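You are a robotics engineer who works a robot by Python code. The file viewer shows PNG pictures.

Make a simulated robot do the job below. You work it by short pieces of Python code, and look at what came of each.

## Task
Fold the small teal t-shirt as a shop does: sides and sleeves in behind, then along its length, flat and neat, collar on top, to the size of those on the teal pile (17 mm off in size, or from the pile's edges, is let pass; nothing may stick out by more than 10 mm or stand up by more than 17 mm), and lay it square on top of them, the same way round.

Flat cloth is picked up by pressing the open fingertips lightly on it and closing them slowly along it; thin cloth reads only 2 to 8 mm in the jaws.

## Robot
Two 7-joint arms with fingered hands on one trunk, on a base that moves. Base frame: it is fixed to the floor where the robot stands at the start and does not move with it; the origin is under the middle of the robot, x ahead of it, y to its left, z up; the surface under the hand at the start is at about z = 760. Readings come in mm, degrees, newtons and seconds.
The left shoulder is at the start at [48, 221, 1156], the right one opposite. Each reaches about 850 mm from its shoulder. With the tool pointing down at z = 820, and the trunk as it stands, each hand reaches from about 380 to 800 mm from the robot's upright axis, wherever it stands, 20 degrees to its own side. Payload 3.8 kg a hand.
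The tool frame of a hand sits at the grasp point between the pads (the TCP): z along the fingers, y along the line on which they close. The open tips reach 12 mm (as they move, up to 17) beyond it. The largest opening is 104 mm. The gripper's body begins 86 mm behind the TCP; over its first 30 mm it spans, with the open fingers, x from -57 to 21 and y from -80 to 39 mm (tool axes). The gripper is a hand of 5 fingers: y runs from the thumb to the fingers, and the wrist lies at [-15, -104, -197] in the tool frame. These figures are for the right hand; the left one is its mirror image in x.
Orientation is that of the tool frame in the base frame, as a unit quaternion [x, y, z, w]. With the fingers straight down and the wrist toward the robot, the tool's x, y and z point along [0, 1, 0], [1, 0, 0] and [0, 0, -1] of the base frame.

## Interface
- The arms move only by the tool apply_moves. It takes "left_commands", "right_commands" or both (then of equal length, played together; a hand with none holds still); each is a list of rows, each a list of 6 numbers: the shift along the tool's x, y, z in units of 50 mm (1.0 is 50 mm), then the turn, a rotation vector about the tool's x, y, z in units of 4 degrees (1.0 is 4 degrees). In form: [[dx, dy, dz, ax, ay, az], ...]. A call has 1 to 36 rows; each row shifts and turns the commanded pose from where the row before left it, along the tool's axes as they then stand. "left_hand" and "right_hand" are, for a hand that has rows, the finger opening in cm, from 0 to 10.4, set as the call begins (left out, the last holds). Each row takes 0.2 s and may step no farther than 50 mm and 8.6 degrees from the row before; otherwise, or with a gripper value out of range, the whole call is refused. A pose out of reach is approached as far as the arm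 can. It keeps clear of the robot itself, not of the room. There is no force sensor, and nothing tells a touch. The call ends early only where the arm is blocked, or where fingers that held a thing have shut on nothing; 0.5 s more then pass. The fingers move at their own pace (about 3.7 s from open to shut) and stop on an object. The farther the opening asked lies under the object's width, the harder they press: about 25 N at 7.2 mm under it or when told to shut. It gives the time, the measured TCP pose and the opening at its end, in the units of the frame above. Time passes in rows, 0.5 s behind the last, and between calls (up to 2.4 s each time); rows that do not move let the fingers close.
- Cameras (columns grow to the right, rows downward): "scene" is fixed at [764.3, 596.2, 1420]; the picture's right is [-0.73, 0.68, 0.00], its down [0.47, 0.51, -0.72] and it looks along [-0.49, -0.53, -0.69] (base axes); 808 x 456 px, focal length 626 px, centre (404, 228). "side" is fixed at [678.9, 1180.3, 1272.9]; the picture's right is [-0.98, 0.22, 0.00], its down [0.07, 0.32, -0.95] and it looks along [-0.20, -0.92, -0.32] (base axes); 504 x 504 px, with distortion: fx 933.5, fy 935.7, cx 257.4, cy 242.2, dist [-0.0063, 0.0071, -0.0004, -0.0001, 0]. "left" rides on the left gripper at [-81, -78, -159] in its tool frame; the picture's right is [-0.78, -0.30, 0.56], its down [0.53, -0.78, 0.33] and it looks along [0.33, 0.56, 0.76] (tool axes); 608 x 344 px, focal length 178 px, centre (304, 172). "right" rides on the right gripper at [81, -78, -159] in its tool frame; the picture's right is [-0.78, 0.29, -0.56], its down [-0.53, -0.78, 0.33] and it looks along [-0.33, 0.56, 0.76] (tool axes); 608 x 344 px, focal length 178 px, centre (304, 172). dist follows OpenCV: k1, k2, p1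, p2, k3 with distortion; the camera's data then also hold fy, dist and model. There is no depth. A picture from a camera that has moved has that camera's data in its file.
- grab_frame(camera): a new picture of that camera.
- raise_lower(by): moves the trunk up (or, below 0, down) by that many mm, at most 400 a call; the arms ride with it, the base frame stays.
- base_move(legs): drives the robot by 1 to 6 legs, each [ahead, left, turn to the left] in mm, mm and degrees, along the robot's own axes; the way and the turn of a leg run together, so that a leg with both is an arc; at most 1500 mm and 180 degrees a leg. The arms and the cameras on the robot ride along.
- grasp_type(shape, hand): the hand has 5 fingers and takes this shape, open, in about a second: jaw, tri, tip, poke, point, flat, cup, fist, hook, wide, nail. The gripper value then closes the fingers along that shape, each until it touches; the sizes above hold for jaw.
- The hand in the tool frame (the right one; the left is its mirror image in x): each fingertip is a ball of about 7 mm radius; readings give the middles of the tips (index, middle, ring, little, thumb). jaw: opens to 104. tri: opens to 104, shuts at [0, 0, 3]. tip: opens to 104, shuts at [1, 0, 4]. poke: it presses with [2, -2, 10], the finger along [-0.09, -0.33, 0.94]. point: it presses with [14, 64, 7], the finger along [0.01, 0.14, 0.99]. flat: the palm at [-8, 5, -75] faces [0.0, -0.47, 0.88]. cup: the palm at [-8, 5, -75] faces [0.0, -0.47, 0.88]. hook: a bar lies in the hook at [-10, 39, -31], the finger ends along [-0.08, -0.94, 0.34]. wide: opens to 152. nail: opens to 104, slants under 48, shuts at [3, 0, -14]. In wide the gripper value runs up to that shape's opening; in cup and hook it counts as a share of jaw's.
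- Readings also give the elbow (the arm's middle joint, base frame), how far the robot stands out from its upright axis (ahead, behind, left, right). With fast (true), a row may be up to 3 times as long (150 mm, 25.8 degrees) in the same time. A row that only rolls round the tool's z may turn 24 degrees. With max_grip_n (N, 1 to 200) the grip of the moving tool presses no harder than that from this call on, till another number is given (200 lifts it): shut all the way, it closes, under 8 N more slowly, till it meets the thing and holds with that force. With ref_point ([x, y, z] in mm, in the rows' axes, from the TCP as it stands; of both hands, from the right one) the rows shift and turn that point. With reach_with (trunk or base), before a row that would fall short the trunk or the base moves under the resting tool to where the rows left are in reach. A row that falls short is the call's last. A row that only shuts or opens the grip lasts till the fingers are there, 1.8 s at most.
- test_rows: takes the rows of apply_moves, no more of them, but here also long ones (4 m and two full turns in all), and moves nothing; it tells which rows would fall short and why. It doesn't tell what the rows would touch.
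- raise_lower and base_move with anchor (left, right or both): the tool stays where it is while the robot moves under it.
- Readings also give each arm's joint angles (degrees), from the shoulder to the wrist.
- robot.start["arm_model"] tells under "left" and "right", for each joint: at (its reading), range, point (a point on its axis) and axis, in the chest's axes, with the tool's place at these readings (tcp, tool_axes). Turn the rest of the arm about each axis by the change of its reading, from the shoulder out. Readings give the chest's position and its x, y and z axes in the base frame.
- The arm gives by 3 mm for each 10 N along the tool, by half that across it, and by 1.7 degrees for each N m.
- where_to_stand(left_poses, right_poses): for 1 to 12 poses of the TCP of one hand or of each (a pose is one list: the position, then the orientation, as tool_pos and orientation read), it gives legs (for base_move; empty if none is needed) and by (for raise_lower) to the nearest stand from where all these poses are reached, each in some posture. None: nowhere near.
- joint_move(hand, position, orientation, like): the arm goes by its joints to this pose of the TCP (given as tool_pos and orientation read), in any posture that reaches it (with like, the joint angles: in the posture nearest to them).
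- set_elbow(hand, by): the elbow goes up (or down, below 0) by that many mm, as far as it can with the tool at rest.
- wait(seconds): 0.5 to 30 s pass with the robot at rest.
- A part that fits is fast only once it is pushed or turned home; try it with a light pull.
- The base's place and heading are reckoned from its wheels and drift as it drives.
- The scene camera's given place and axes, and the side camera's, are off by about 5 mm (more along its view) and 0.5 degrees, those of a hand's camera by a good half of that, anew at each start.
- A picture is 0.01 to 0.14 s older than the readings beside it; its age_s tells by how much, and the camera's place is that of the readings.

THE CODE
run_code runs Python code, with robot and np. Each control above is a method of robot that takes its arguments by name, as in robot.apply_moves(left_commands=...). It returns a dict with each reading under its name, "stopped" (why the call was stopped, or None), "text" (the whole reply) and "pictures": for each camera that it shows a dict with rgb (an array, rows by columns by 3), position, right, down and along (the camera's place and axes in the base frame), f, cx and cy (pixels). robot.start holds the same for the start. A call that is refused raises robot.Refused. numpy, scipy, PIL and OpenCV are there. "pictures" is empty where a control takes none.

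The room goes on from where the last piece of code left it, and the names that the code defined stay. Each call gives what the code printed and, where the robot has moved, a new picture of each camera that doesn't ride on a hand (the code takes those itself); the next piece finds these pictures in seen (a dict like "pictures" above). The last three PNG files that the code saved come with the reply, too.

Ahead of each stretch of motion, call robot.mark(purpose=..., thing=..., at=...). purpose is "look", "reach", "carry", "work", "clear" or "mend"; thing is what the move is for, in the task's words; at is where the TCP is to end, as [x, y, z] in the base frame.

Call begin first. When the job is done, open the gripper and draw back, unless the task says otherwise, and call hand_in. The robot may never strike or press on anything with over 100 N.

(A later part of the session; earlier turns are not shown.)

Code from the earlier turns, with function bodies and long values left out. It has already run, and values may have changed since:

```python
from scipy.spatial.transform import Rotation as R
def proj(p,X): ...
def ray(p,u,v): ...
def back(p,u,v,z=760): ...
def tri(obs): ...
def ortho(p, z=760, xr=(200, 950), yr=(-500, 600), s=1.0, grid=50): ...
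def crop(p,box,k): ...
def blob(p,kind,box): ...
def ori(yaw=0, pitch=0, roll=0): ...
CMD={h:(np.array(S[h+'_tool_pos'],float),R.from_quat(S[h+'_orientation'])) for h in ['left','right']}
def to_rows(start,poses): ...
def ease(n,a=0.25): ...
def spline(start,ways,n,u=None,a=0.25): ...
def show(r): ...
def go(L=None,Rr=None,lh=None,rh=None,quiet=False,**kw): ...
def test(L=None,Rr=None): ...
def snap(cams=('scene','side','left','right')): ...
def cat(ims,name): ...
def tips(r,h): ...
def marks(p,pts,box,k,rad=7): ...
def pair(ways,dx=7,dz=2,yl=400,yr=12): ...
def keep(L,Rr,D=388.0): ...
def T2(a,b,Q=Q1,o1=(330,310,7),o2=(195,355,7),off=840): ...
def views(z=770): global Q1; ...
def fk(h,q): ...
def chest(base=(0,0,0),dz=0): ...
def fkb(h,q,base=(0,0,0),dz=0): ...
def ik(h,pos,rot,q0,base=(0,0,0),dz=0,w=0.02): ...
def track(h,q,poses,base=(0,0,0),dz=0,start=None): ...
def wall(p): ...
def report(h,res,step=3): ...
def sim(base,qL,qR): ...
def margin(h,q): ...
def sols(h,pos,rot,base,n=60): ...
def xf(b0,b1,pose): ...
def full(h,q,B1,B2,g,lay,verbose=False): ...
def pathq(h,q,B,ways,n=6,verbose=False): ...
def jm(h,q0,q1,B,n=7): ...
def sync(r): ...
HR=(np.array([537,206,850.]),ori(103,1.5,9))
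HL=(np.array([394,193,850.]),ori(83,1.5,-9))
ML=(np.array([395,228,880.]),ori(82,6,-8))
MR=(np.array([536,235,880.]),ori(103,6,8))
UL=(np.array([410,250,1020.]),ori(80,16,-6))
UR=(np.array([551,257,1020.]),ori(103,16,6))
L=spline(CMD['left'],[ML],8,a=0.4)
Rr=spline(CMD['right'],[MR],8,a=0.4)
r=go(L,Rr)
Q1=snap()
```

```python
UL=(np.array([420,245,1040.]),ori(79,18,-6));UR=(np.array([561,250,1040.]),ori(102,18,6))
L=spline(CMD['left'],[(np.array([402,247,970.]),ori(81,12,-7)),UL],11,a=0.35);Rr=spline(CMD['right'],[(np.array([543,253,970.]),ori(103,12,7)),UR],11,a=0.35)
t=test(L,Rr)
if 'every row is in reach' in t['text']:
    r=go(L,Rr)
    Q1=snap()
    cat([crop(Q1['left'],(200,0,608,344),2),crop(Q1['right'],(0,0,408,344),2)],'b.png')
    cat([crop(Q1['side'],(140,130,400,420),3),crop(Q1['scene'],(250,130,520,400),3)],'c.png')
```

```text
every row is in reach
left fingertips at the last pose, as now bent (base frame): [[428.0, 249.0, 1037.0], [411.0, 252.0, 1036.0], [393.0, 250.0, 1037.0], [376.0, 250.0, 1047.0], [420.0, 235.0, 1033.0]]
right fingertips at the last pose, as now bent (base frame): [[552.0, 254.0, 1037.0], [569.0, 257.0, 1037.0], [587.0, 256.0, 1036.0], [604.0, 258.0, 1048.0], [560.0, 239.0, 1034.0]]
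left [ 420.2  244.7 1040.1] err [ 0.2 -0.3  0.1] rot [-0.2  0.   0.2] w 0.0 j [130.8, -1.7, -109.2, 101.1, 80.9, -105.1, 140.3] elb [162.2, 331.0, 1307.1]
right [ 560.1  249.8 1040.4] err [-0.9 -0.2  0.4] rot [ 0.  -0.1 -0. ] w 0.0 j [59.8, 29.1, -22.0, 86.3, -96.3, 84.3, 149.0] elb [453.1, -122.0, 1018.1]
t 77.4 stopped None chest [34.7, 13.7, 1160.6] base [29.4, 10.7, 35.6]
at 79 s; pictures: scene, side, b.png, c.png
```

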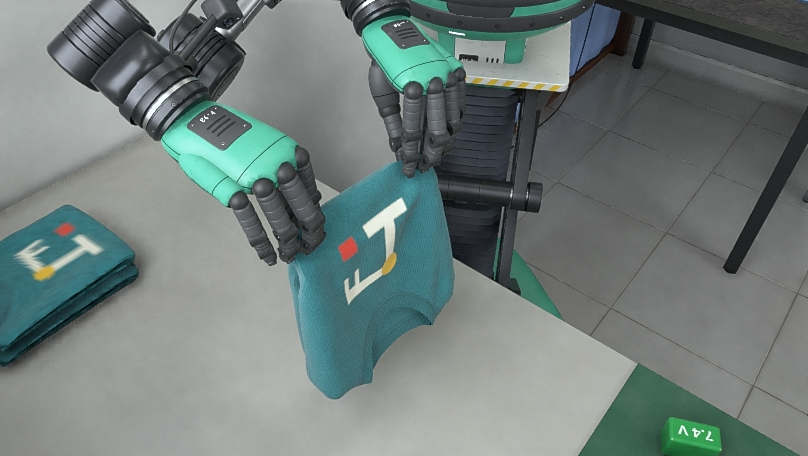

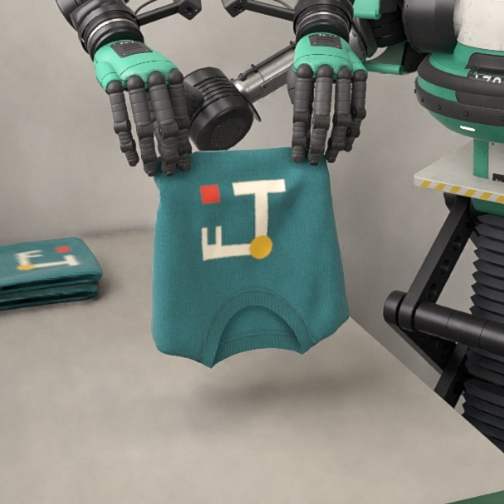

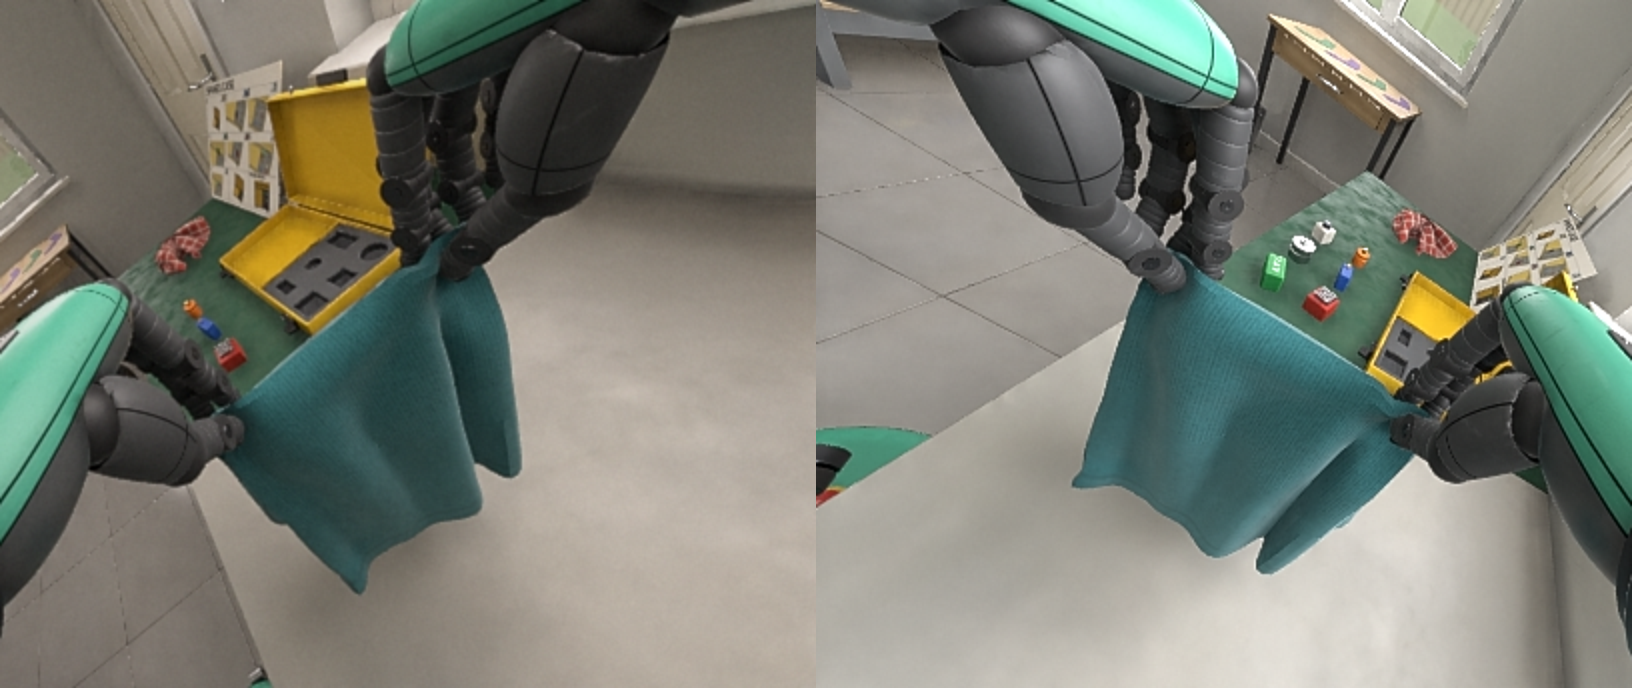

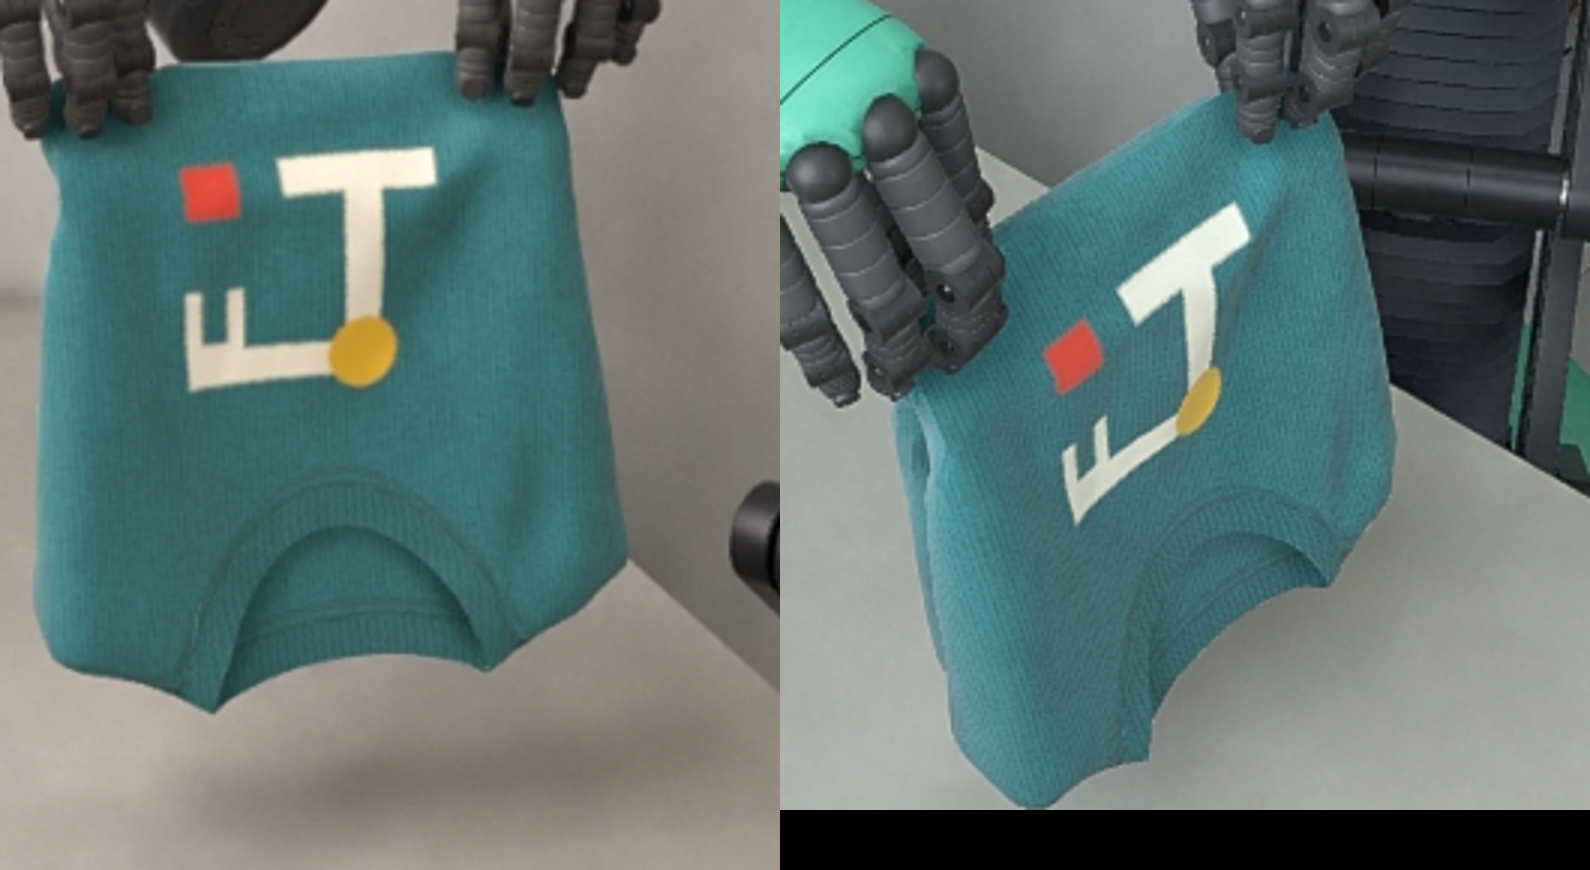

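```python
H2=Q1
cat([crop(Q1['left'],(295,100,475,310),4),crop(Q1['right'],(115,100,315,310),4)],'b.png')
cat([crop(Q1['side'],(140,250,360,380),4),crop(Q1['scene'],(280,240,470,410),4)],'c.png')
for n,a,b in [('tip far',(372,383),(211,367)),('tip near',(432,325),(303,353)),('dot',(389,263.5),(260.5,247))]:
    X,e=tri([(Q1['scene'],*a),(Q1['side'],*b)]);print(n,np.round(X),e)
for n,a,b in [('hem near',(200+361/2,592/2),((1073-816)/2,486/2)),('hem wave',(200+478/2,512/2),((1215-816)/2,555/2)),('hem far',(200+516/2,477/2),((1265-816)/2,572/2))]:
    X,e=tri([(Q1['left'],*a),(Q1['right'],*b)]);print(n,np.round(X),e)
```

```text
tip far [535. 300. 829.] [array([-0.2,  0.2]), array([ 0.3, -0.2])]
tip near [432. 290. 830.] [array([ 0.1, -0.1]), array([-0.2,  0. ])]
dot [473. 264. 946.] [array([ 0.2, -0.2]), array([-0.2,  0.1])]
hem near [413. 194. 847.] [array([0.3, 0.4]), array([ 0.4, -0.4])]
hem wave [518. 205. 835.] [array([-0.4, -0.5]), array([-0.3,  0.5])]
hem far [558. 213. 828.] [array([-0.7, -0.6]), array([-0.4,  0.7])]
at 79 s; pictures: b.png, c.png
```

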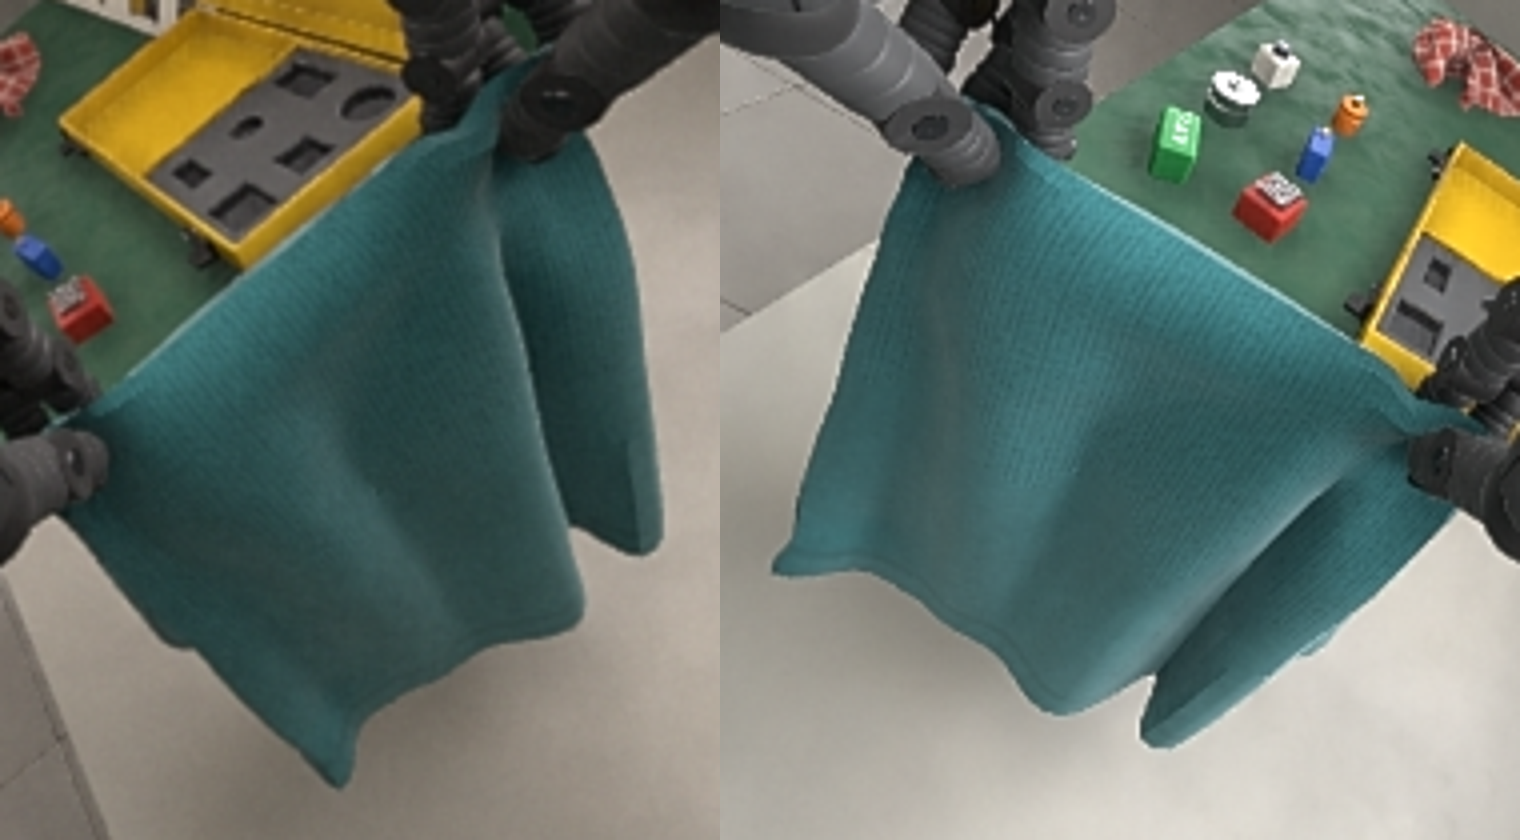

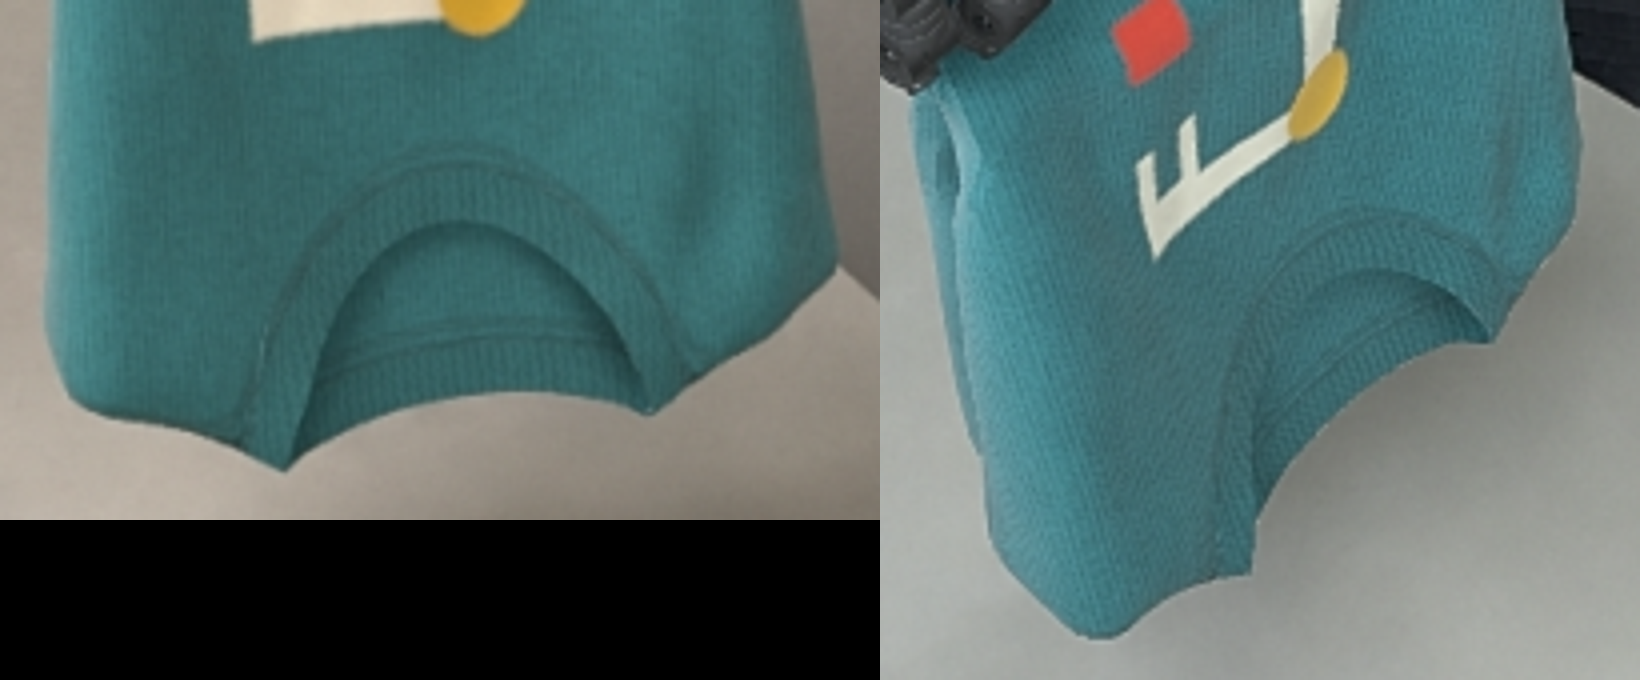

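```python
robot.mark(purpose='mend',thing='small teal t-shirt, bring the flared shoulders in',at=[420,245,1040])
ax=np.array([np.cos(np.radians(92)),np.sin(np.radians(92)),0])
UL2=(UL[0],R.from_rotvec(ax*np.radians(-8))*UL[1]);UR2=(UR[0],R.from_rotvec(ax*np.radians(8))*UR[1])
L=spline(CMD['left'],[UL2],4,a=0.4);Rr=spline(CMD['right'],[UR2],4,a=0.4)
t=test(L,Rr)
def onplane(p,u,v,n,c):
    d=ray(p,u,v);return p['position']+d*(c-p['position']@n)/(d@n)
if 'every row is in reach' in t['text']:
    r=go(L,Rr)
    Q1=snap()
    cat([crop(Q1['left'],(295,100,475,310),4),crop(Q1['right'],(115,100,315,310),4)],'b.png')
    cat([crop(H2['side'],(140,130,400,420),3),crop(Q1['side'],(140,130,400,420),3)],'c.png')
```

```text
every row is in reach
left fingertips at the last pose, as now bent (base frame): [[428.0, 249.0, 1039.0], [412.0, 253.0, 1036.0], [393.0, 250.0, 1033.0], [376.0, 250.0, 1041.0], [421.0, 235.0, 1034.0]]
right fingertips at the last pose, as now bent (base frame): [[552.0, 254.0, 1038.0], [568.0, 258.0, 1036.0], [586.0, 256.0, 1033.0], [605.0, 258.0, 1041.0], [559.0, 239.0, 1034.0]]
left [ 419.9  244.9 1040.2] err [-0.1 -0.1  0.2] rot [ 0.  -0.1  0.2] w 0.0 j [131.3, -0.4, -109.7, 106.4, 76.7, -104.2, 149.4] elb [157.0, 336.0, 1310.0]
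right [ 560.2  250.6 1039.8] err [-0.8  0.6 -0.2] rot [ 0.  -0.   0.1] w 0.0 j [60.9, 27.5, -21.1, 80.4, -92.4, 86.3, 150.6] elb [453.9, -113.1, 1020.9]
t 80.8 stopped None chest [34.6, 13.8, 1160.7] base [29.4, 10.7, 35.6]
at 82 s; pictures: scene, side, b.png, c.png
```

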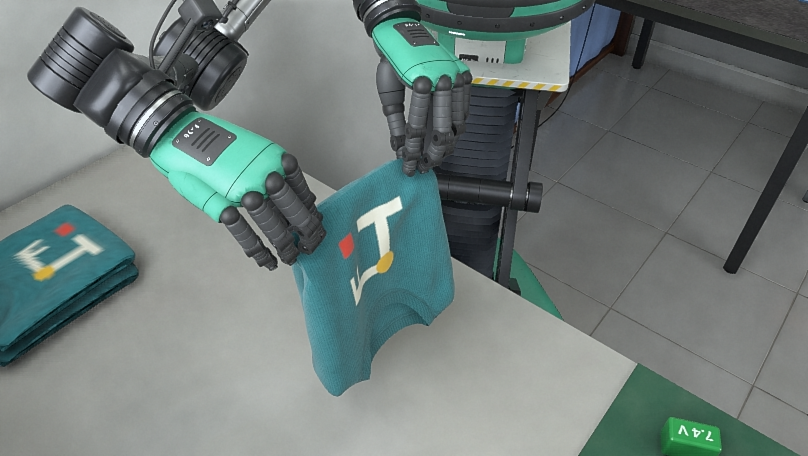

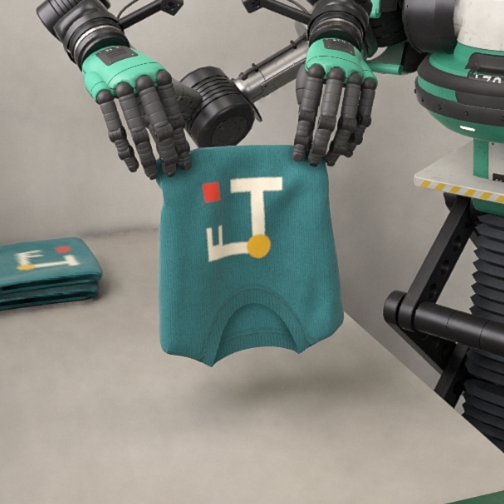

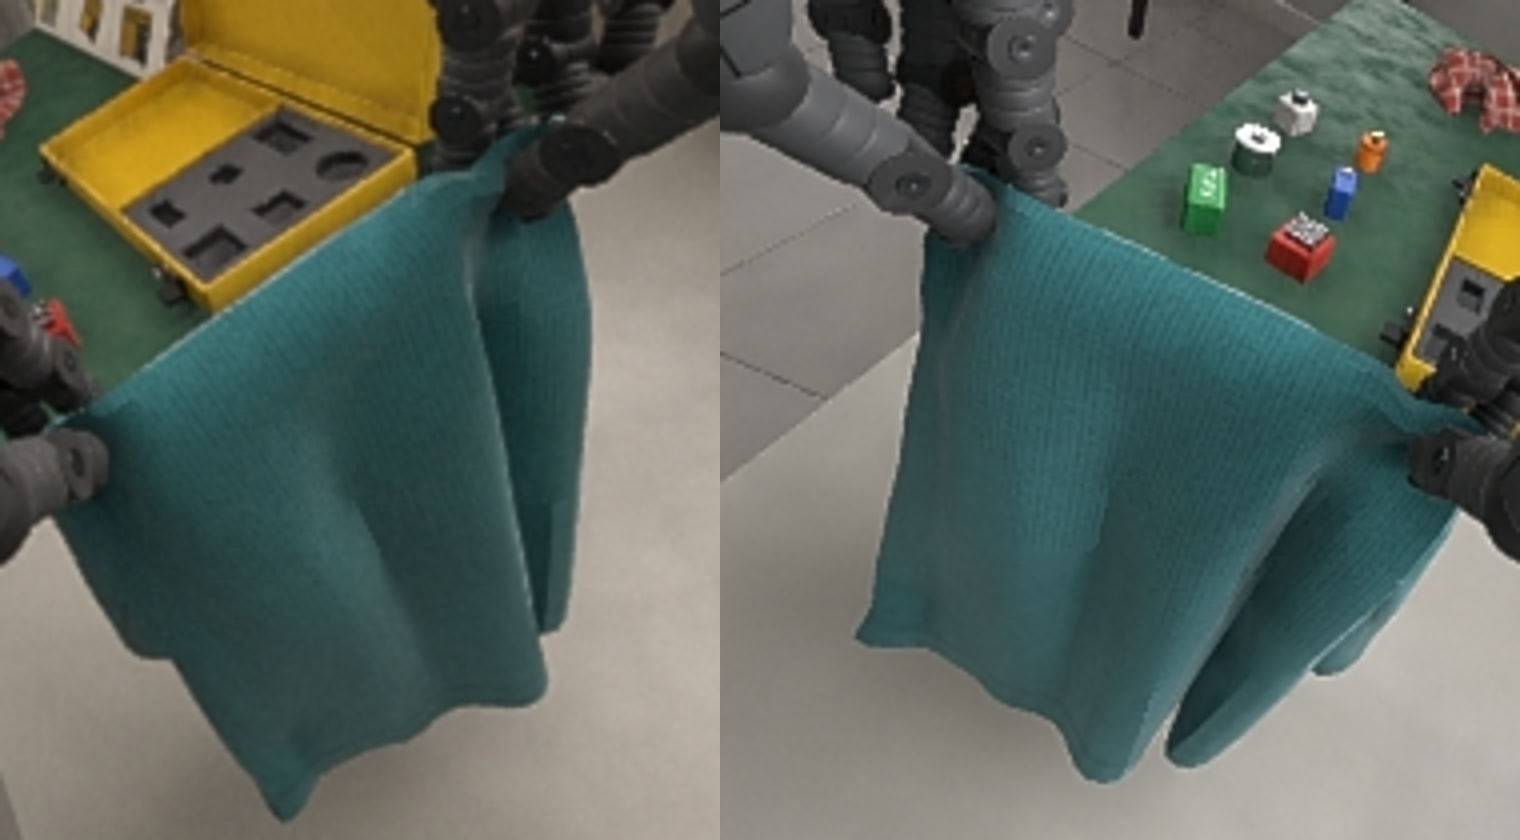

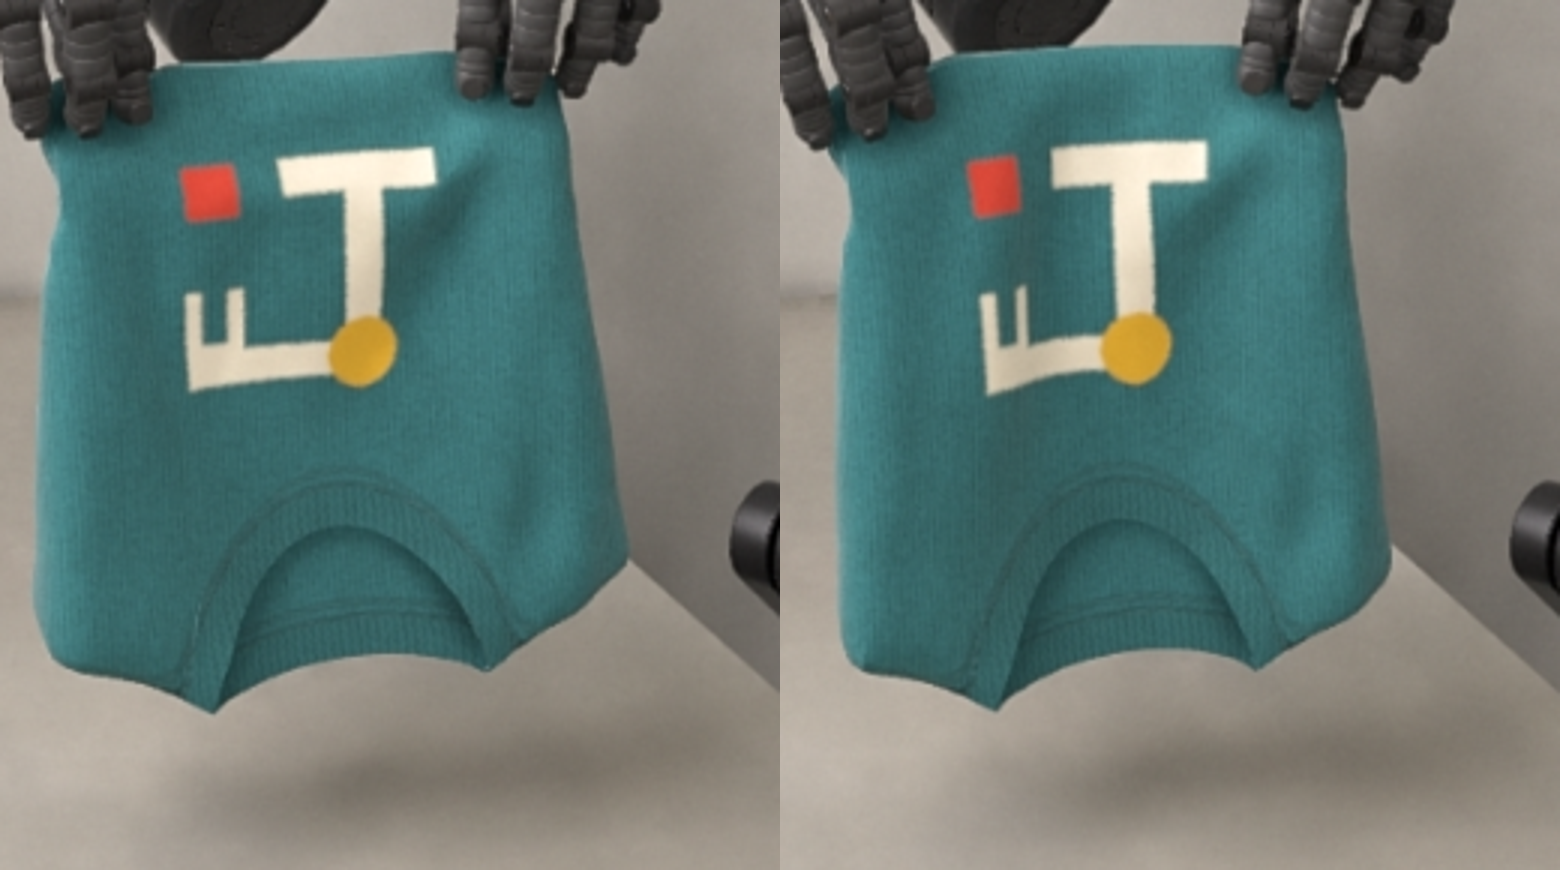

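```python
robot.mark(purpose='mend',thing='small teal t-shirt, spread the strip out again for a new grip',at=[402,178,778])
Lw=[(np.array([408,190,1000.]),ori(77,13,-11)),(np.array([404,180,965.]),ori(76,10,-11)),(np.array([403,178,920.]),ori(75,8,-11))]
Rw=[(np.array([549,198,1000.]),ori(108,13,11)),(np.array([545,188,965.]),ori(110,10,11)),(np.array([544,186,920.]),ori(111,8,11))]
u=[0,60,100,160]
L=spline(CMD['left'],Lw,13,u=u,a=0.25);Rr=spline(CMD['right'],Rw,13,u=u,a=0.25)
t=test(L+[(np.array([402,178,778.]),ori(80,1.5,-9))],Rr+[(np.array([543,186,778.]),ori(106,1.5,9))])
def v2():
    global Q1
    Q1=snap()
    cat([crop(Q1['left'],(200,0,608,344),2),crop(Q1['right'],(0,0,408,344),2)],'b.png')
    cat([crop(Q1['side'],(130,220,420,490),3),crop(Q1['scene'],(200,160,540,456),3)],'c.png')
if 'every row is in reach' in t['text']:
    r=go(L,Rr);v2()
```

```text
every row is in reach
left fingertips at the last pose, as now bent (base frame): [[410.0, 181.0, 774.0], [394.0, 184.0, 773.0], [375.0, 183.0, 774.0], [358.0, 186.0, 783.0], [402.0, 167.0, 775.0]]
right fingertips at the last pose, as now bent (base frame): [[534.0, 188.0, 774.0], [550.0, 194.0, 773.0], [568.0, 193.0, 773.0], [585.0, 200.0, 783.0], [544.0, 174.0, 775.0]]
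left [402.8 177.2 920.6] err [-0.2 -0.8  0.6] rot [-0.2 -0.   0.2] w 0.0 j [104.7, -1.7, -104.5, 107.1, 61.3, -107.9, 151.4] elb [196.1, 355.1, 1185.0]
right [542.7 186.5 919.8] err [-1.3  0.5 -0.2] rot [ 0.  -0.1 -0.2] w 0.0 j [49.8, 34.2, -25.1, 85.1, -92.9, 90.2, 136.9] elb [437.2, -160.0, 990.0]
t 85.7 stopped None chest [34.7, 13.7, 1160.6] base [29.4, 10.7, 35.6]
at 87 s; pictures: scene, side, b.png, c.png
```

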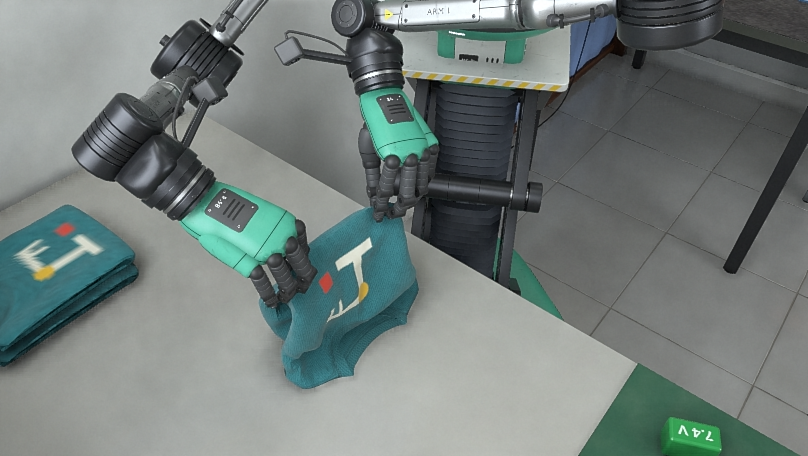

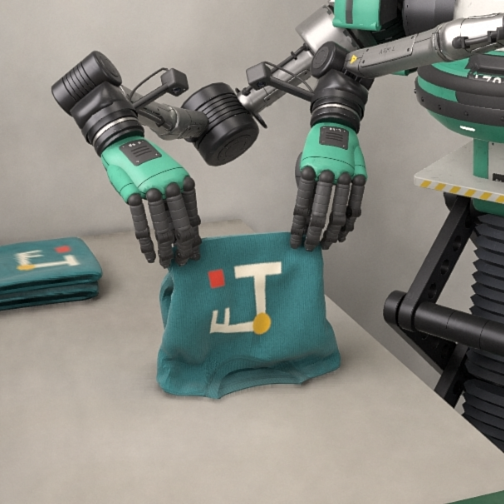

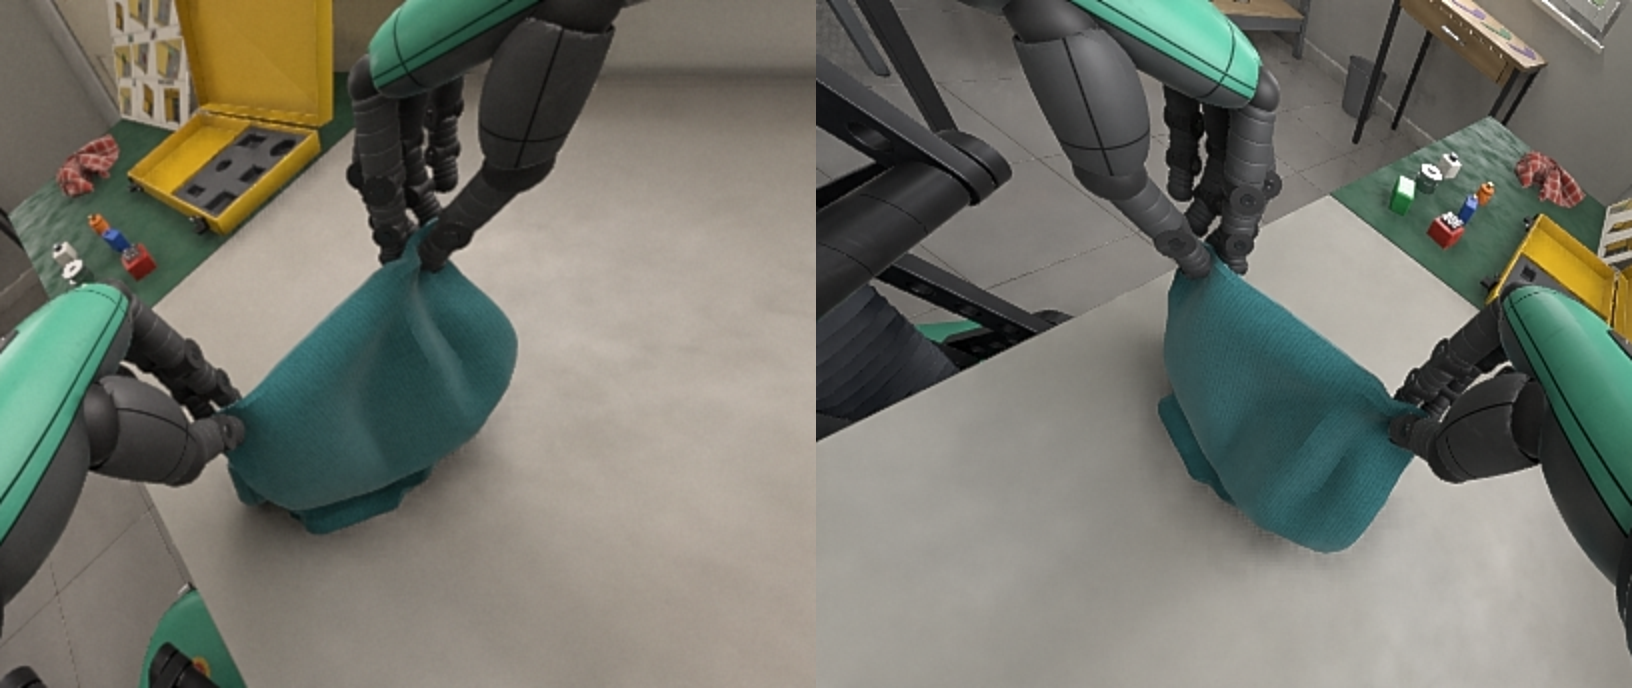

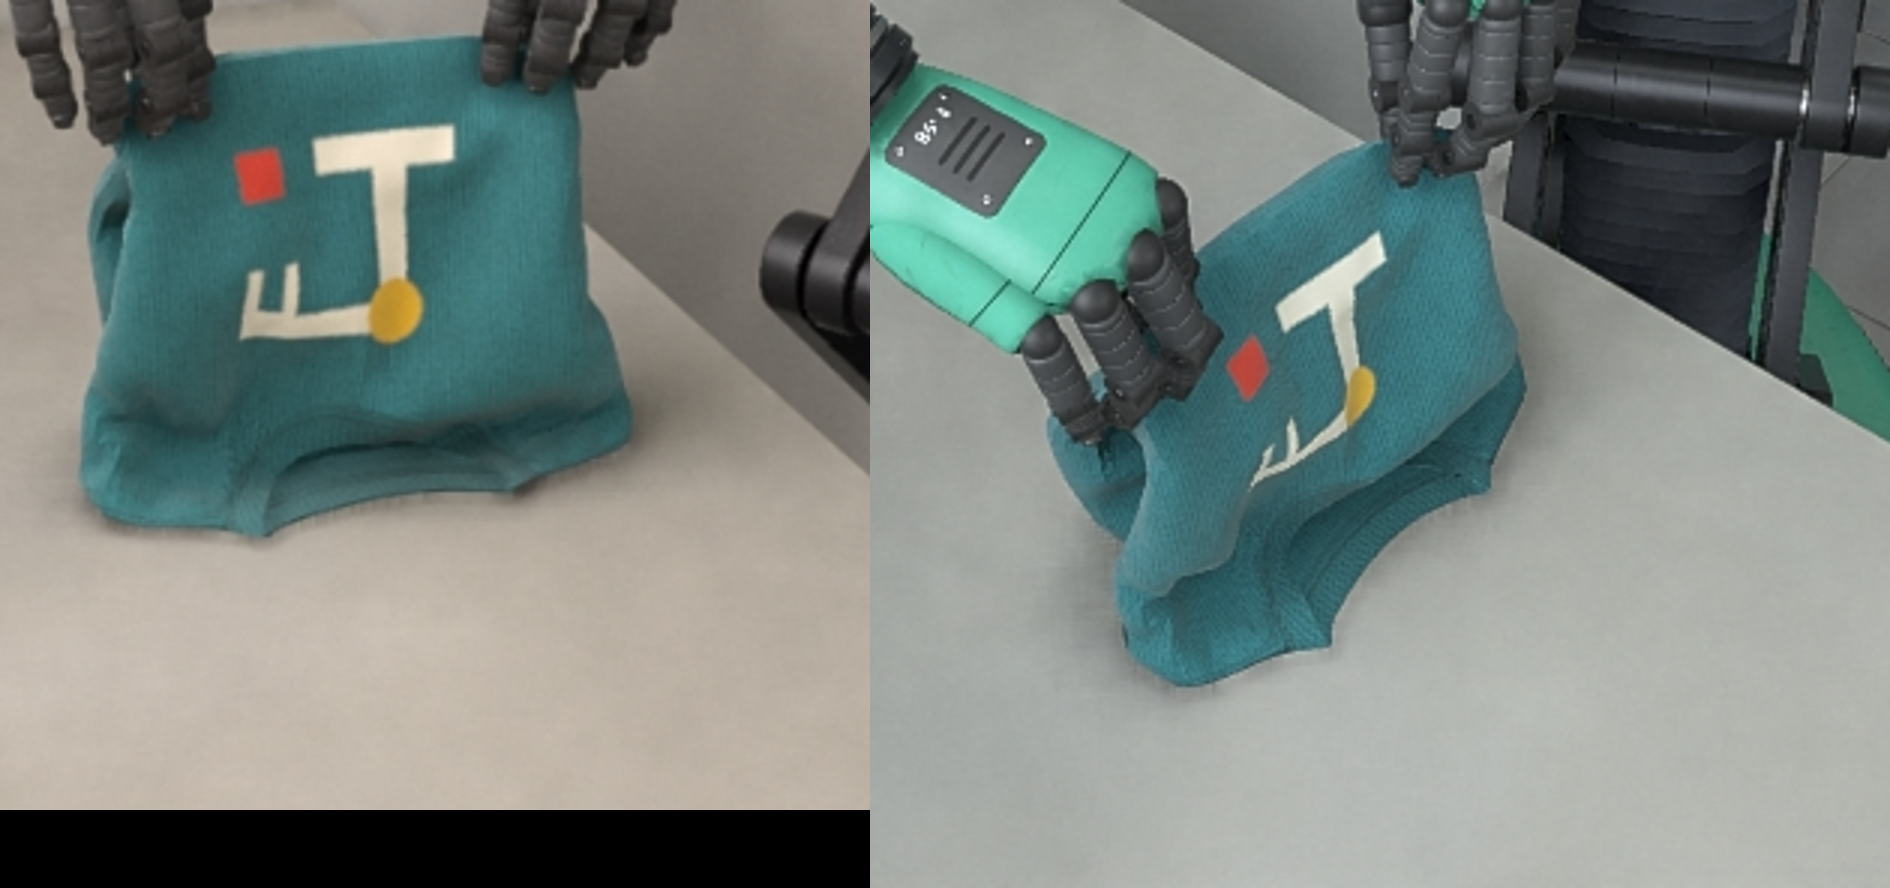

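```python
print(tri([(Q1['scene'],353.5,375.5),(Q1['side'],218,399)]),tri([(Q1['scene'],406.5,324),(Q1['side'],302,384)]))
print(back(Q1['left'],(200+310/2),530/2,763),back(Q1['left'],(200+400/2),508/2,763))
for y,dx in [(60,10),(20,20),(0,40)]:
    a=[(np.array([403+dx/2,(178+y)/2,875.]),ori(74,5,-10)),(np.array([403+dx,y,790.]),ori(72,2,-9))]
    b=[(np.array([544+dx/2,(186+y+8)/2,875.]),ori(112,5,10)),(np.array([544+dx,y+8,790.]),ori(112,2,9))]
    t=robot.test_rows(left_commands=to_rows(CMD['left'],a),right_commands=to_rows(CMD['right'],b)); print(y,[l for l in t['text'].split('\n') if 'fingertips' not in l])
cat([crop(Q1['left'],(295,100,475,290),4),crop(Q1['right'],(150,110,320,290),4)],'b.png')
```

```text
(array([517.19019962, 241.70271796, 758.84970921]), [array([-0.4,  0.5]), array([ 0.6, -0.4])]) (array([415.41425149, 229.18228614, 759.64708351]), [array([ 0.1, -0.1]), array([-0.2,  0. ])])
[394.1661424  139.89676268 763.        ] [458.83090951 116.2009199  763.        ]
60 ['every row is in reach']
20 ["left hand would fall short: row 2 (row 2: the arm would meet the robot's body; short by 15.0 mm and 1.0 degrees; no clear posture reaches the last pose from here; it does with the base -71.0 mm ahead and -71.0 to the left; it does with the tool turned by [-14.0, 5.0, -2.0] degrees about the base axes; with reach_with the robot looks for a place from which the rows are in reach)"]
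0 ["left hand would fall short: row 2 (row 2: the arm would meet the robot's body; short by 51.0 mm and 1.0 degrees; no clear posture reaches the last pose from here; it does with the base -71.0 mm ahead and -71.0 to the left; it does with the tool turned by [-14.0, 5.0, -2.0] degrees about the base axes; with reach_with the robot looks for a place from which the rows are in reach)"]
at 87 s; pictures: scene, side, b.png
```

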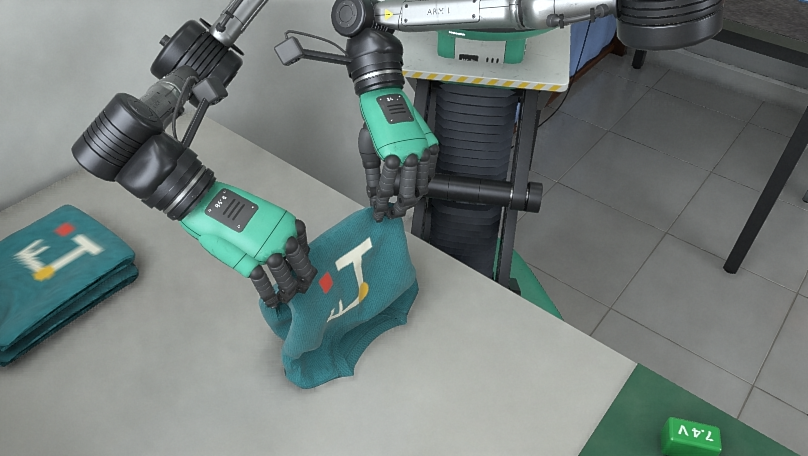

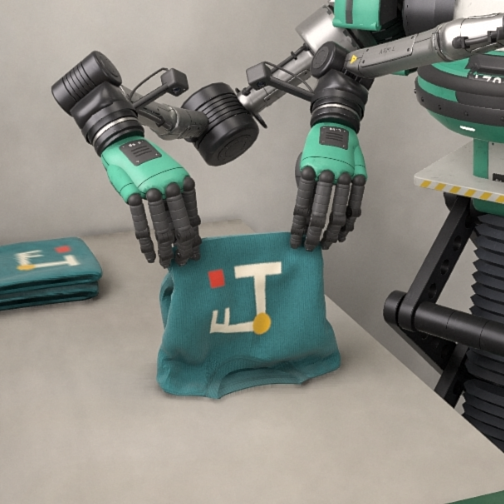

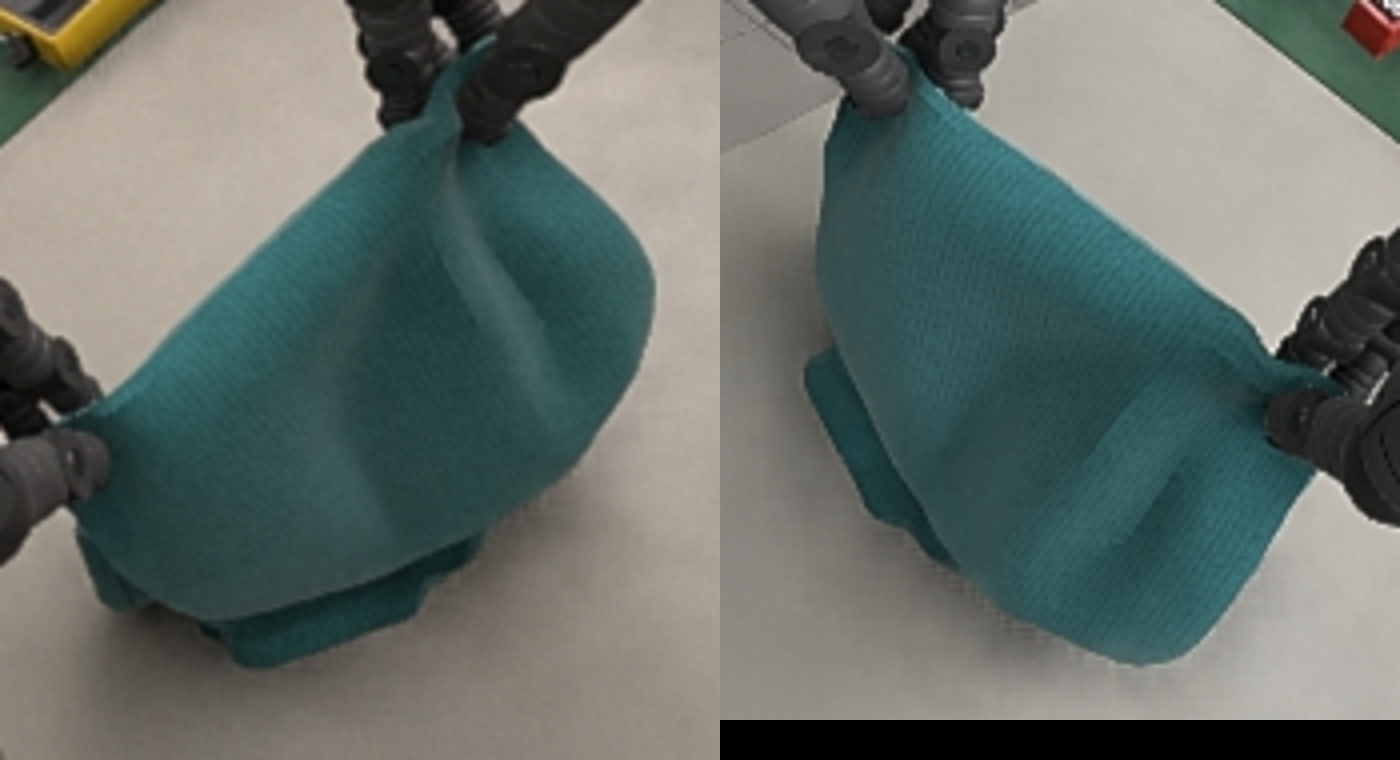

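```python
robot.mark(purpose='mend',thing='small teal t-shirt, lay the collar half flat',at=[418,48,806])
pts=[(405,138,916,6),(409,105,888,3),(414,72,848,0),(418,48,808,-3)]
Lw=[(np.array([x,y,z]),ori(74,p,-10)) for x,y,z,p in pts];Rw=[(np.array([x+140,y+12,z]),ori(113,p,10)) for x,y,z,p in pts]
L=spline(CMD['left'],Lw,14,a=0.25);Rr=spline(CMD['right'],Rw,14,a=0.25)
t=test(L,Rr)
if 'every row is in reach' in t['text']:
    r=go(L,Rr);v2()
    cat([ortho(Q1['scene'],z=768,s=2,xr=(320,660),yr=(-80,300)),ortho(Q1['side'],z=768,s=2,xr=(320,660),yr=(-80,300))],'a.png')
```

```text
every row is in reach
left fingertips at the last pose, as now bent (base frame): [[427.0, 49.0, 804.0], [411.0, 55.0, 802.0], [392.0, 55.0, 803.0], [376.0, 62.0, 813.0], [417.0, 37.0, 805.0]]
right fingertips at the last pose, as now bent (base frame): [[549.0, 61.0, 804.0], [564.0, 67.0, 802.0], [582.0, 70.0, 803.0], [597.0, 80.0, 813.0], [560.0, 48.0, 806.0]]
left [417.7  48.  808.5] err [-0.3  0.   0.5] rot [-0.1 -0.  -0. ] w 0.0 j [65.4, -15.9, -94.5, 85.2, 28.7, -111.3, 137.0] elb [188.0, 261.9, 1009.1]
right [557.1  60.1 808.7] err [-0.9  0.1  0.7] rot [ 0.2  0.  -0.3] w 0.0 j [33.3, 46.1, -21.9, 88.0, -95.1, 89.6, 121.8] elb [406.9, -241.0, 979.1]
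t 90.7 stopped None chest [34.5, 13.5, 1161.1] base [29.4, 10.7, 35.6]
at 91 s; pictures: scene, side, b.png, c.png, a.png
```

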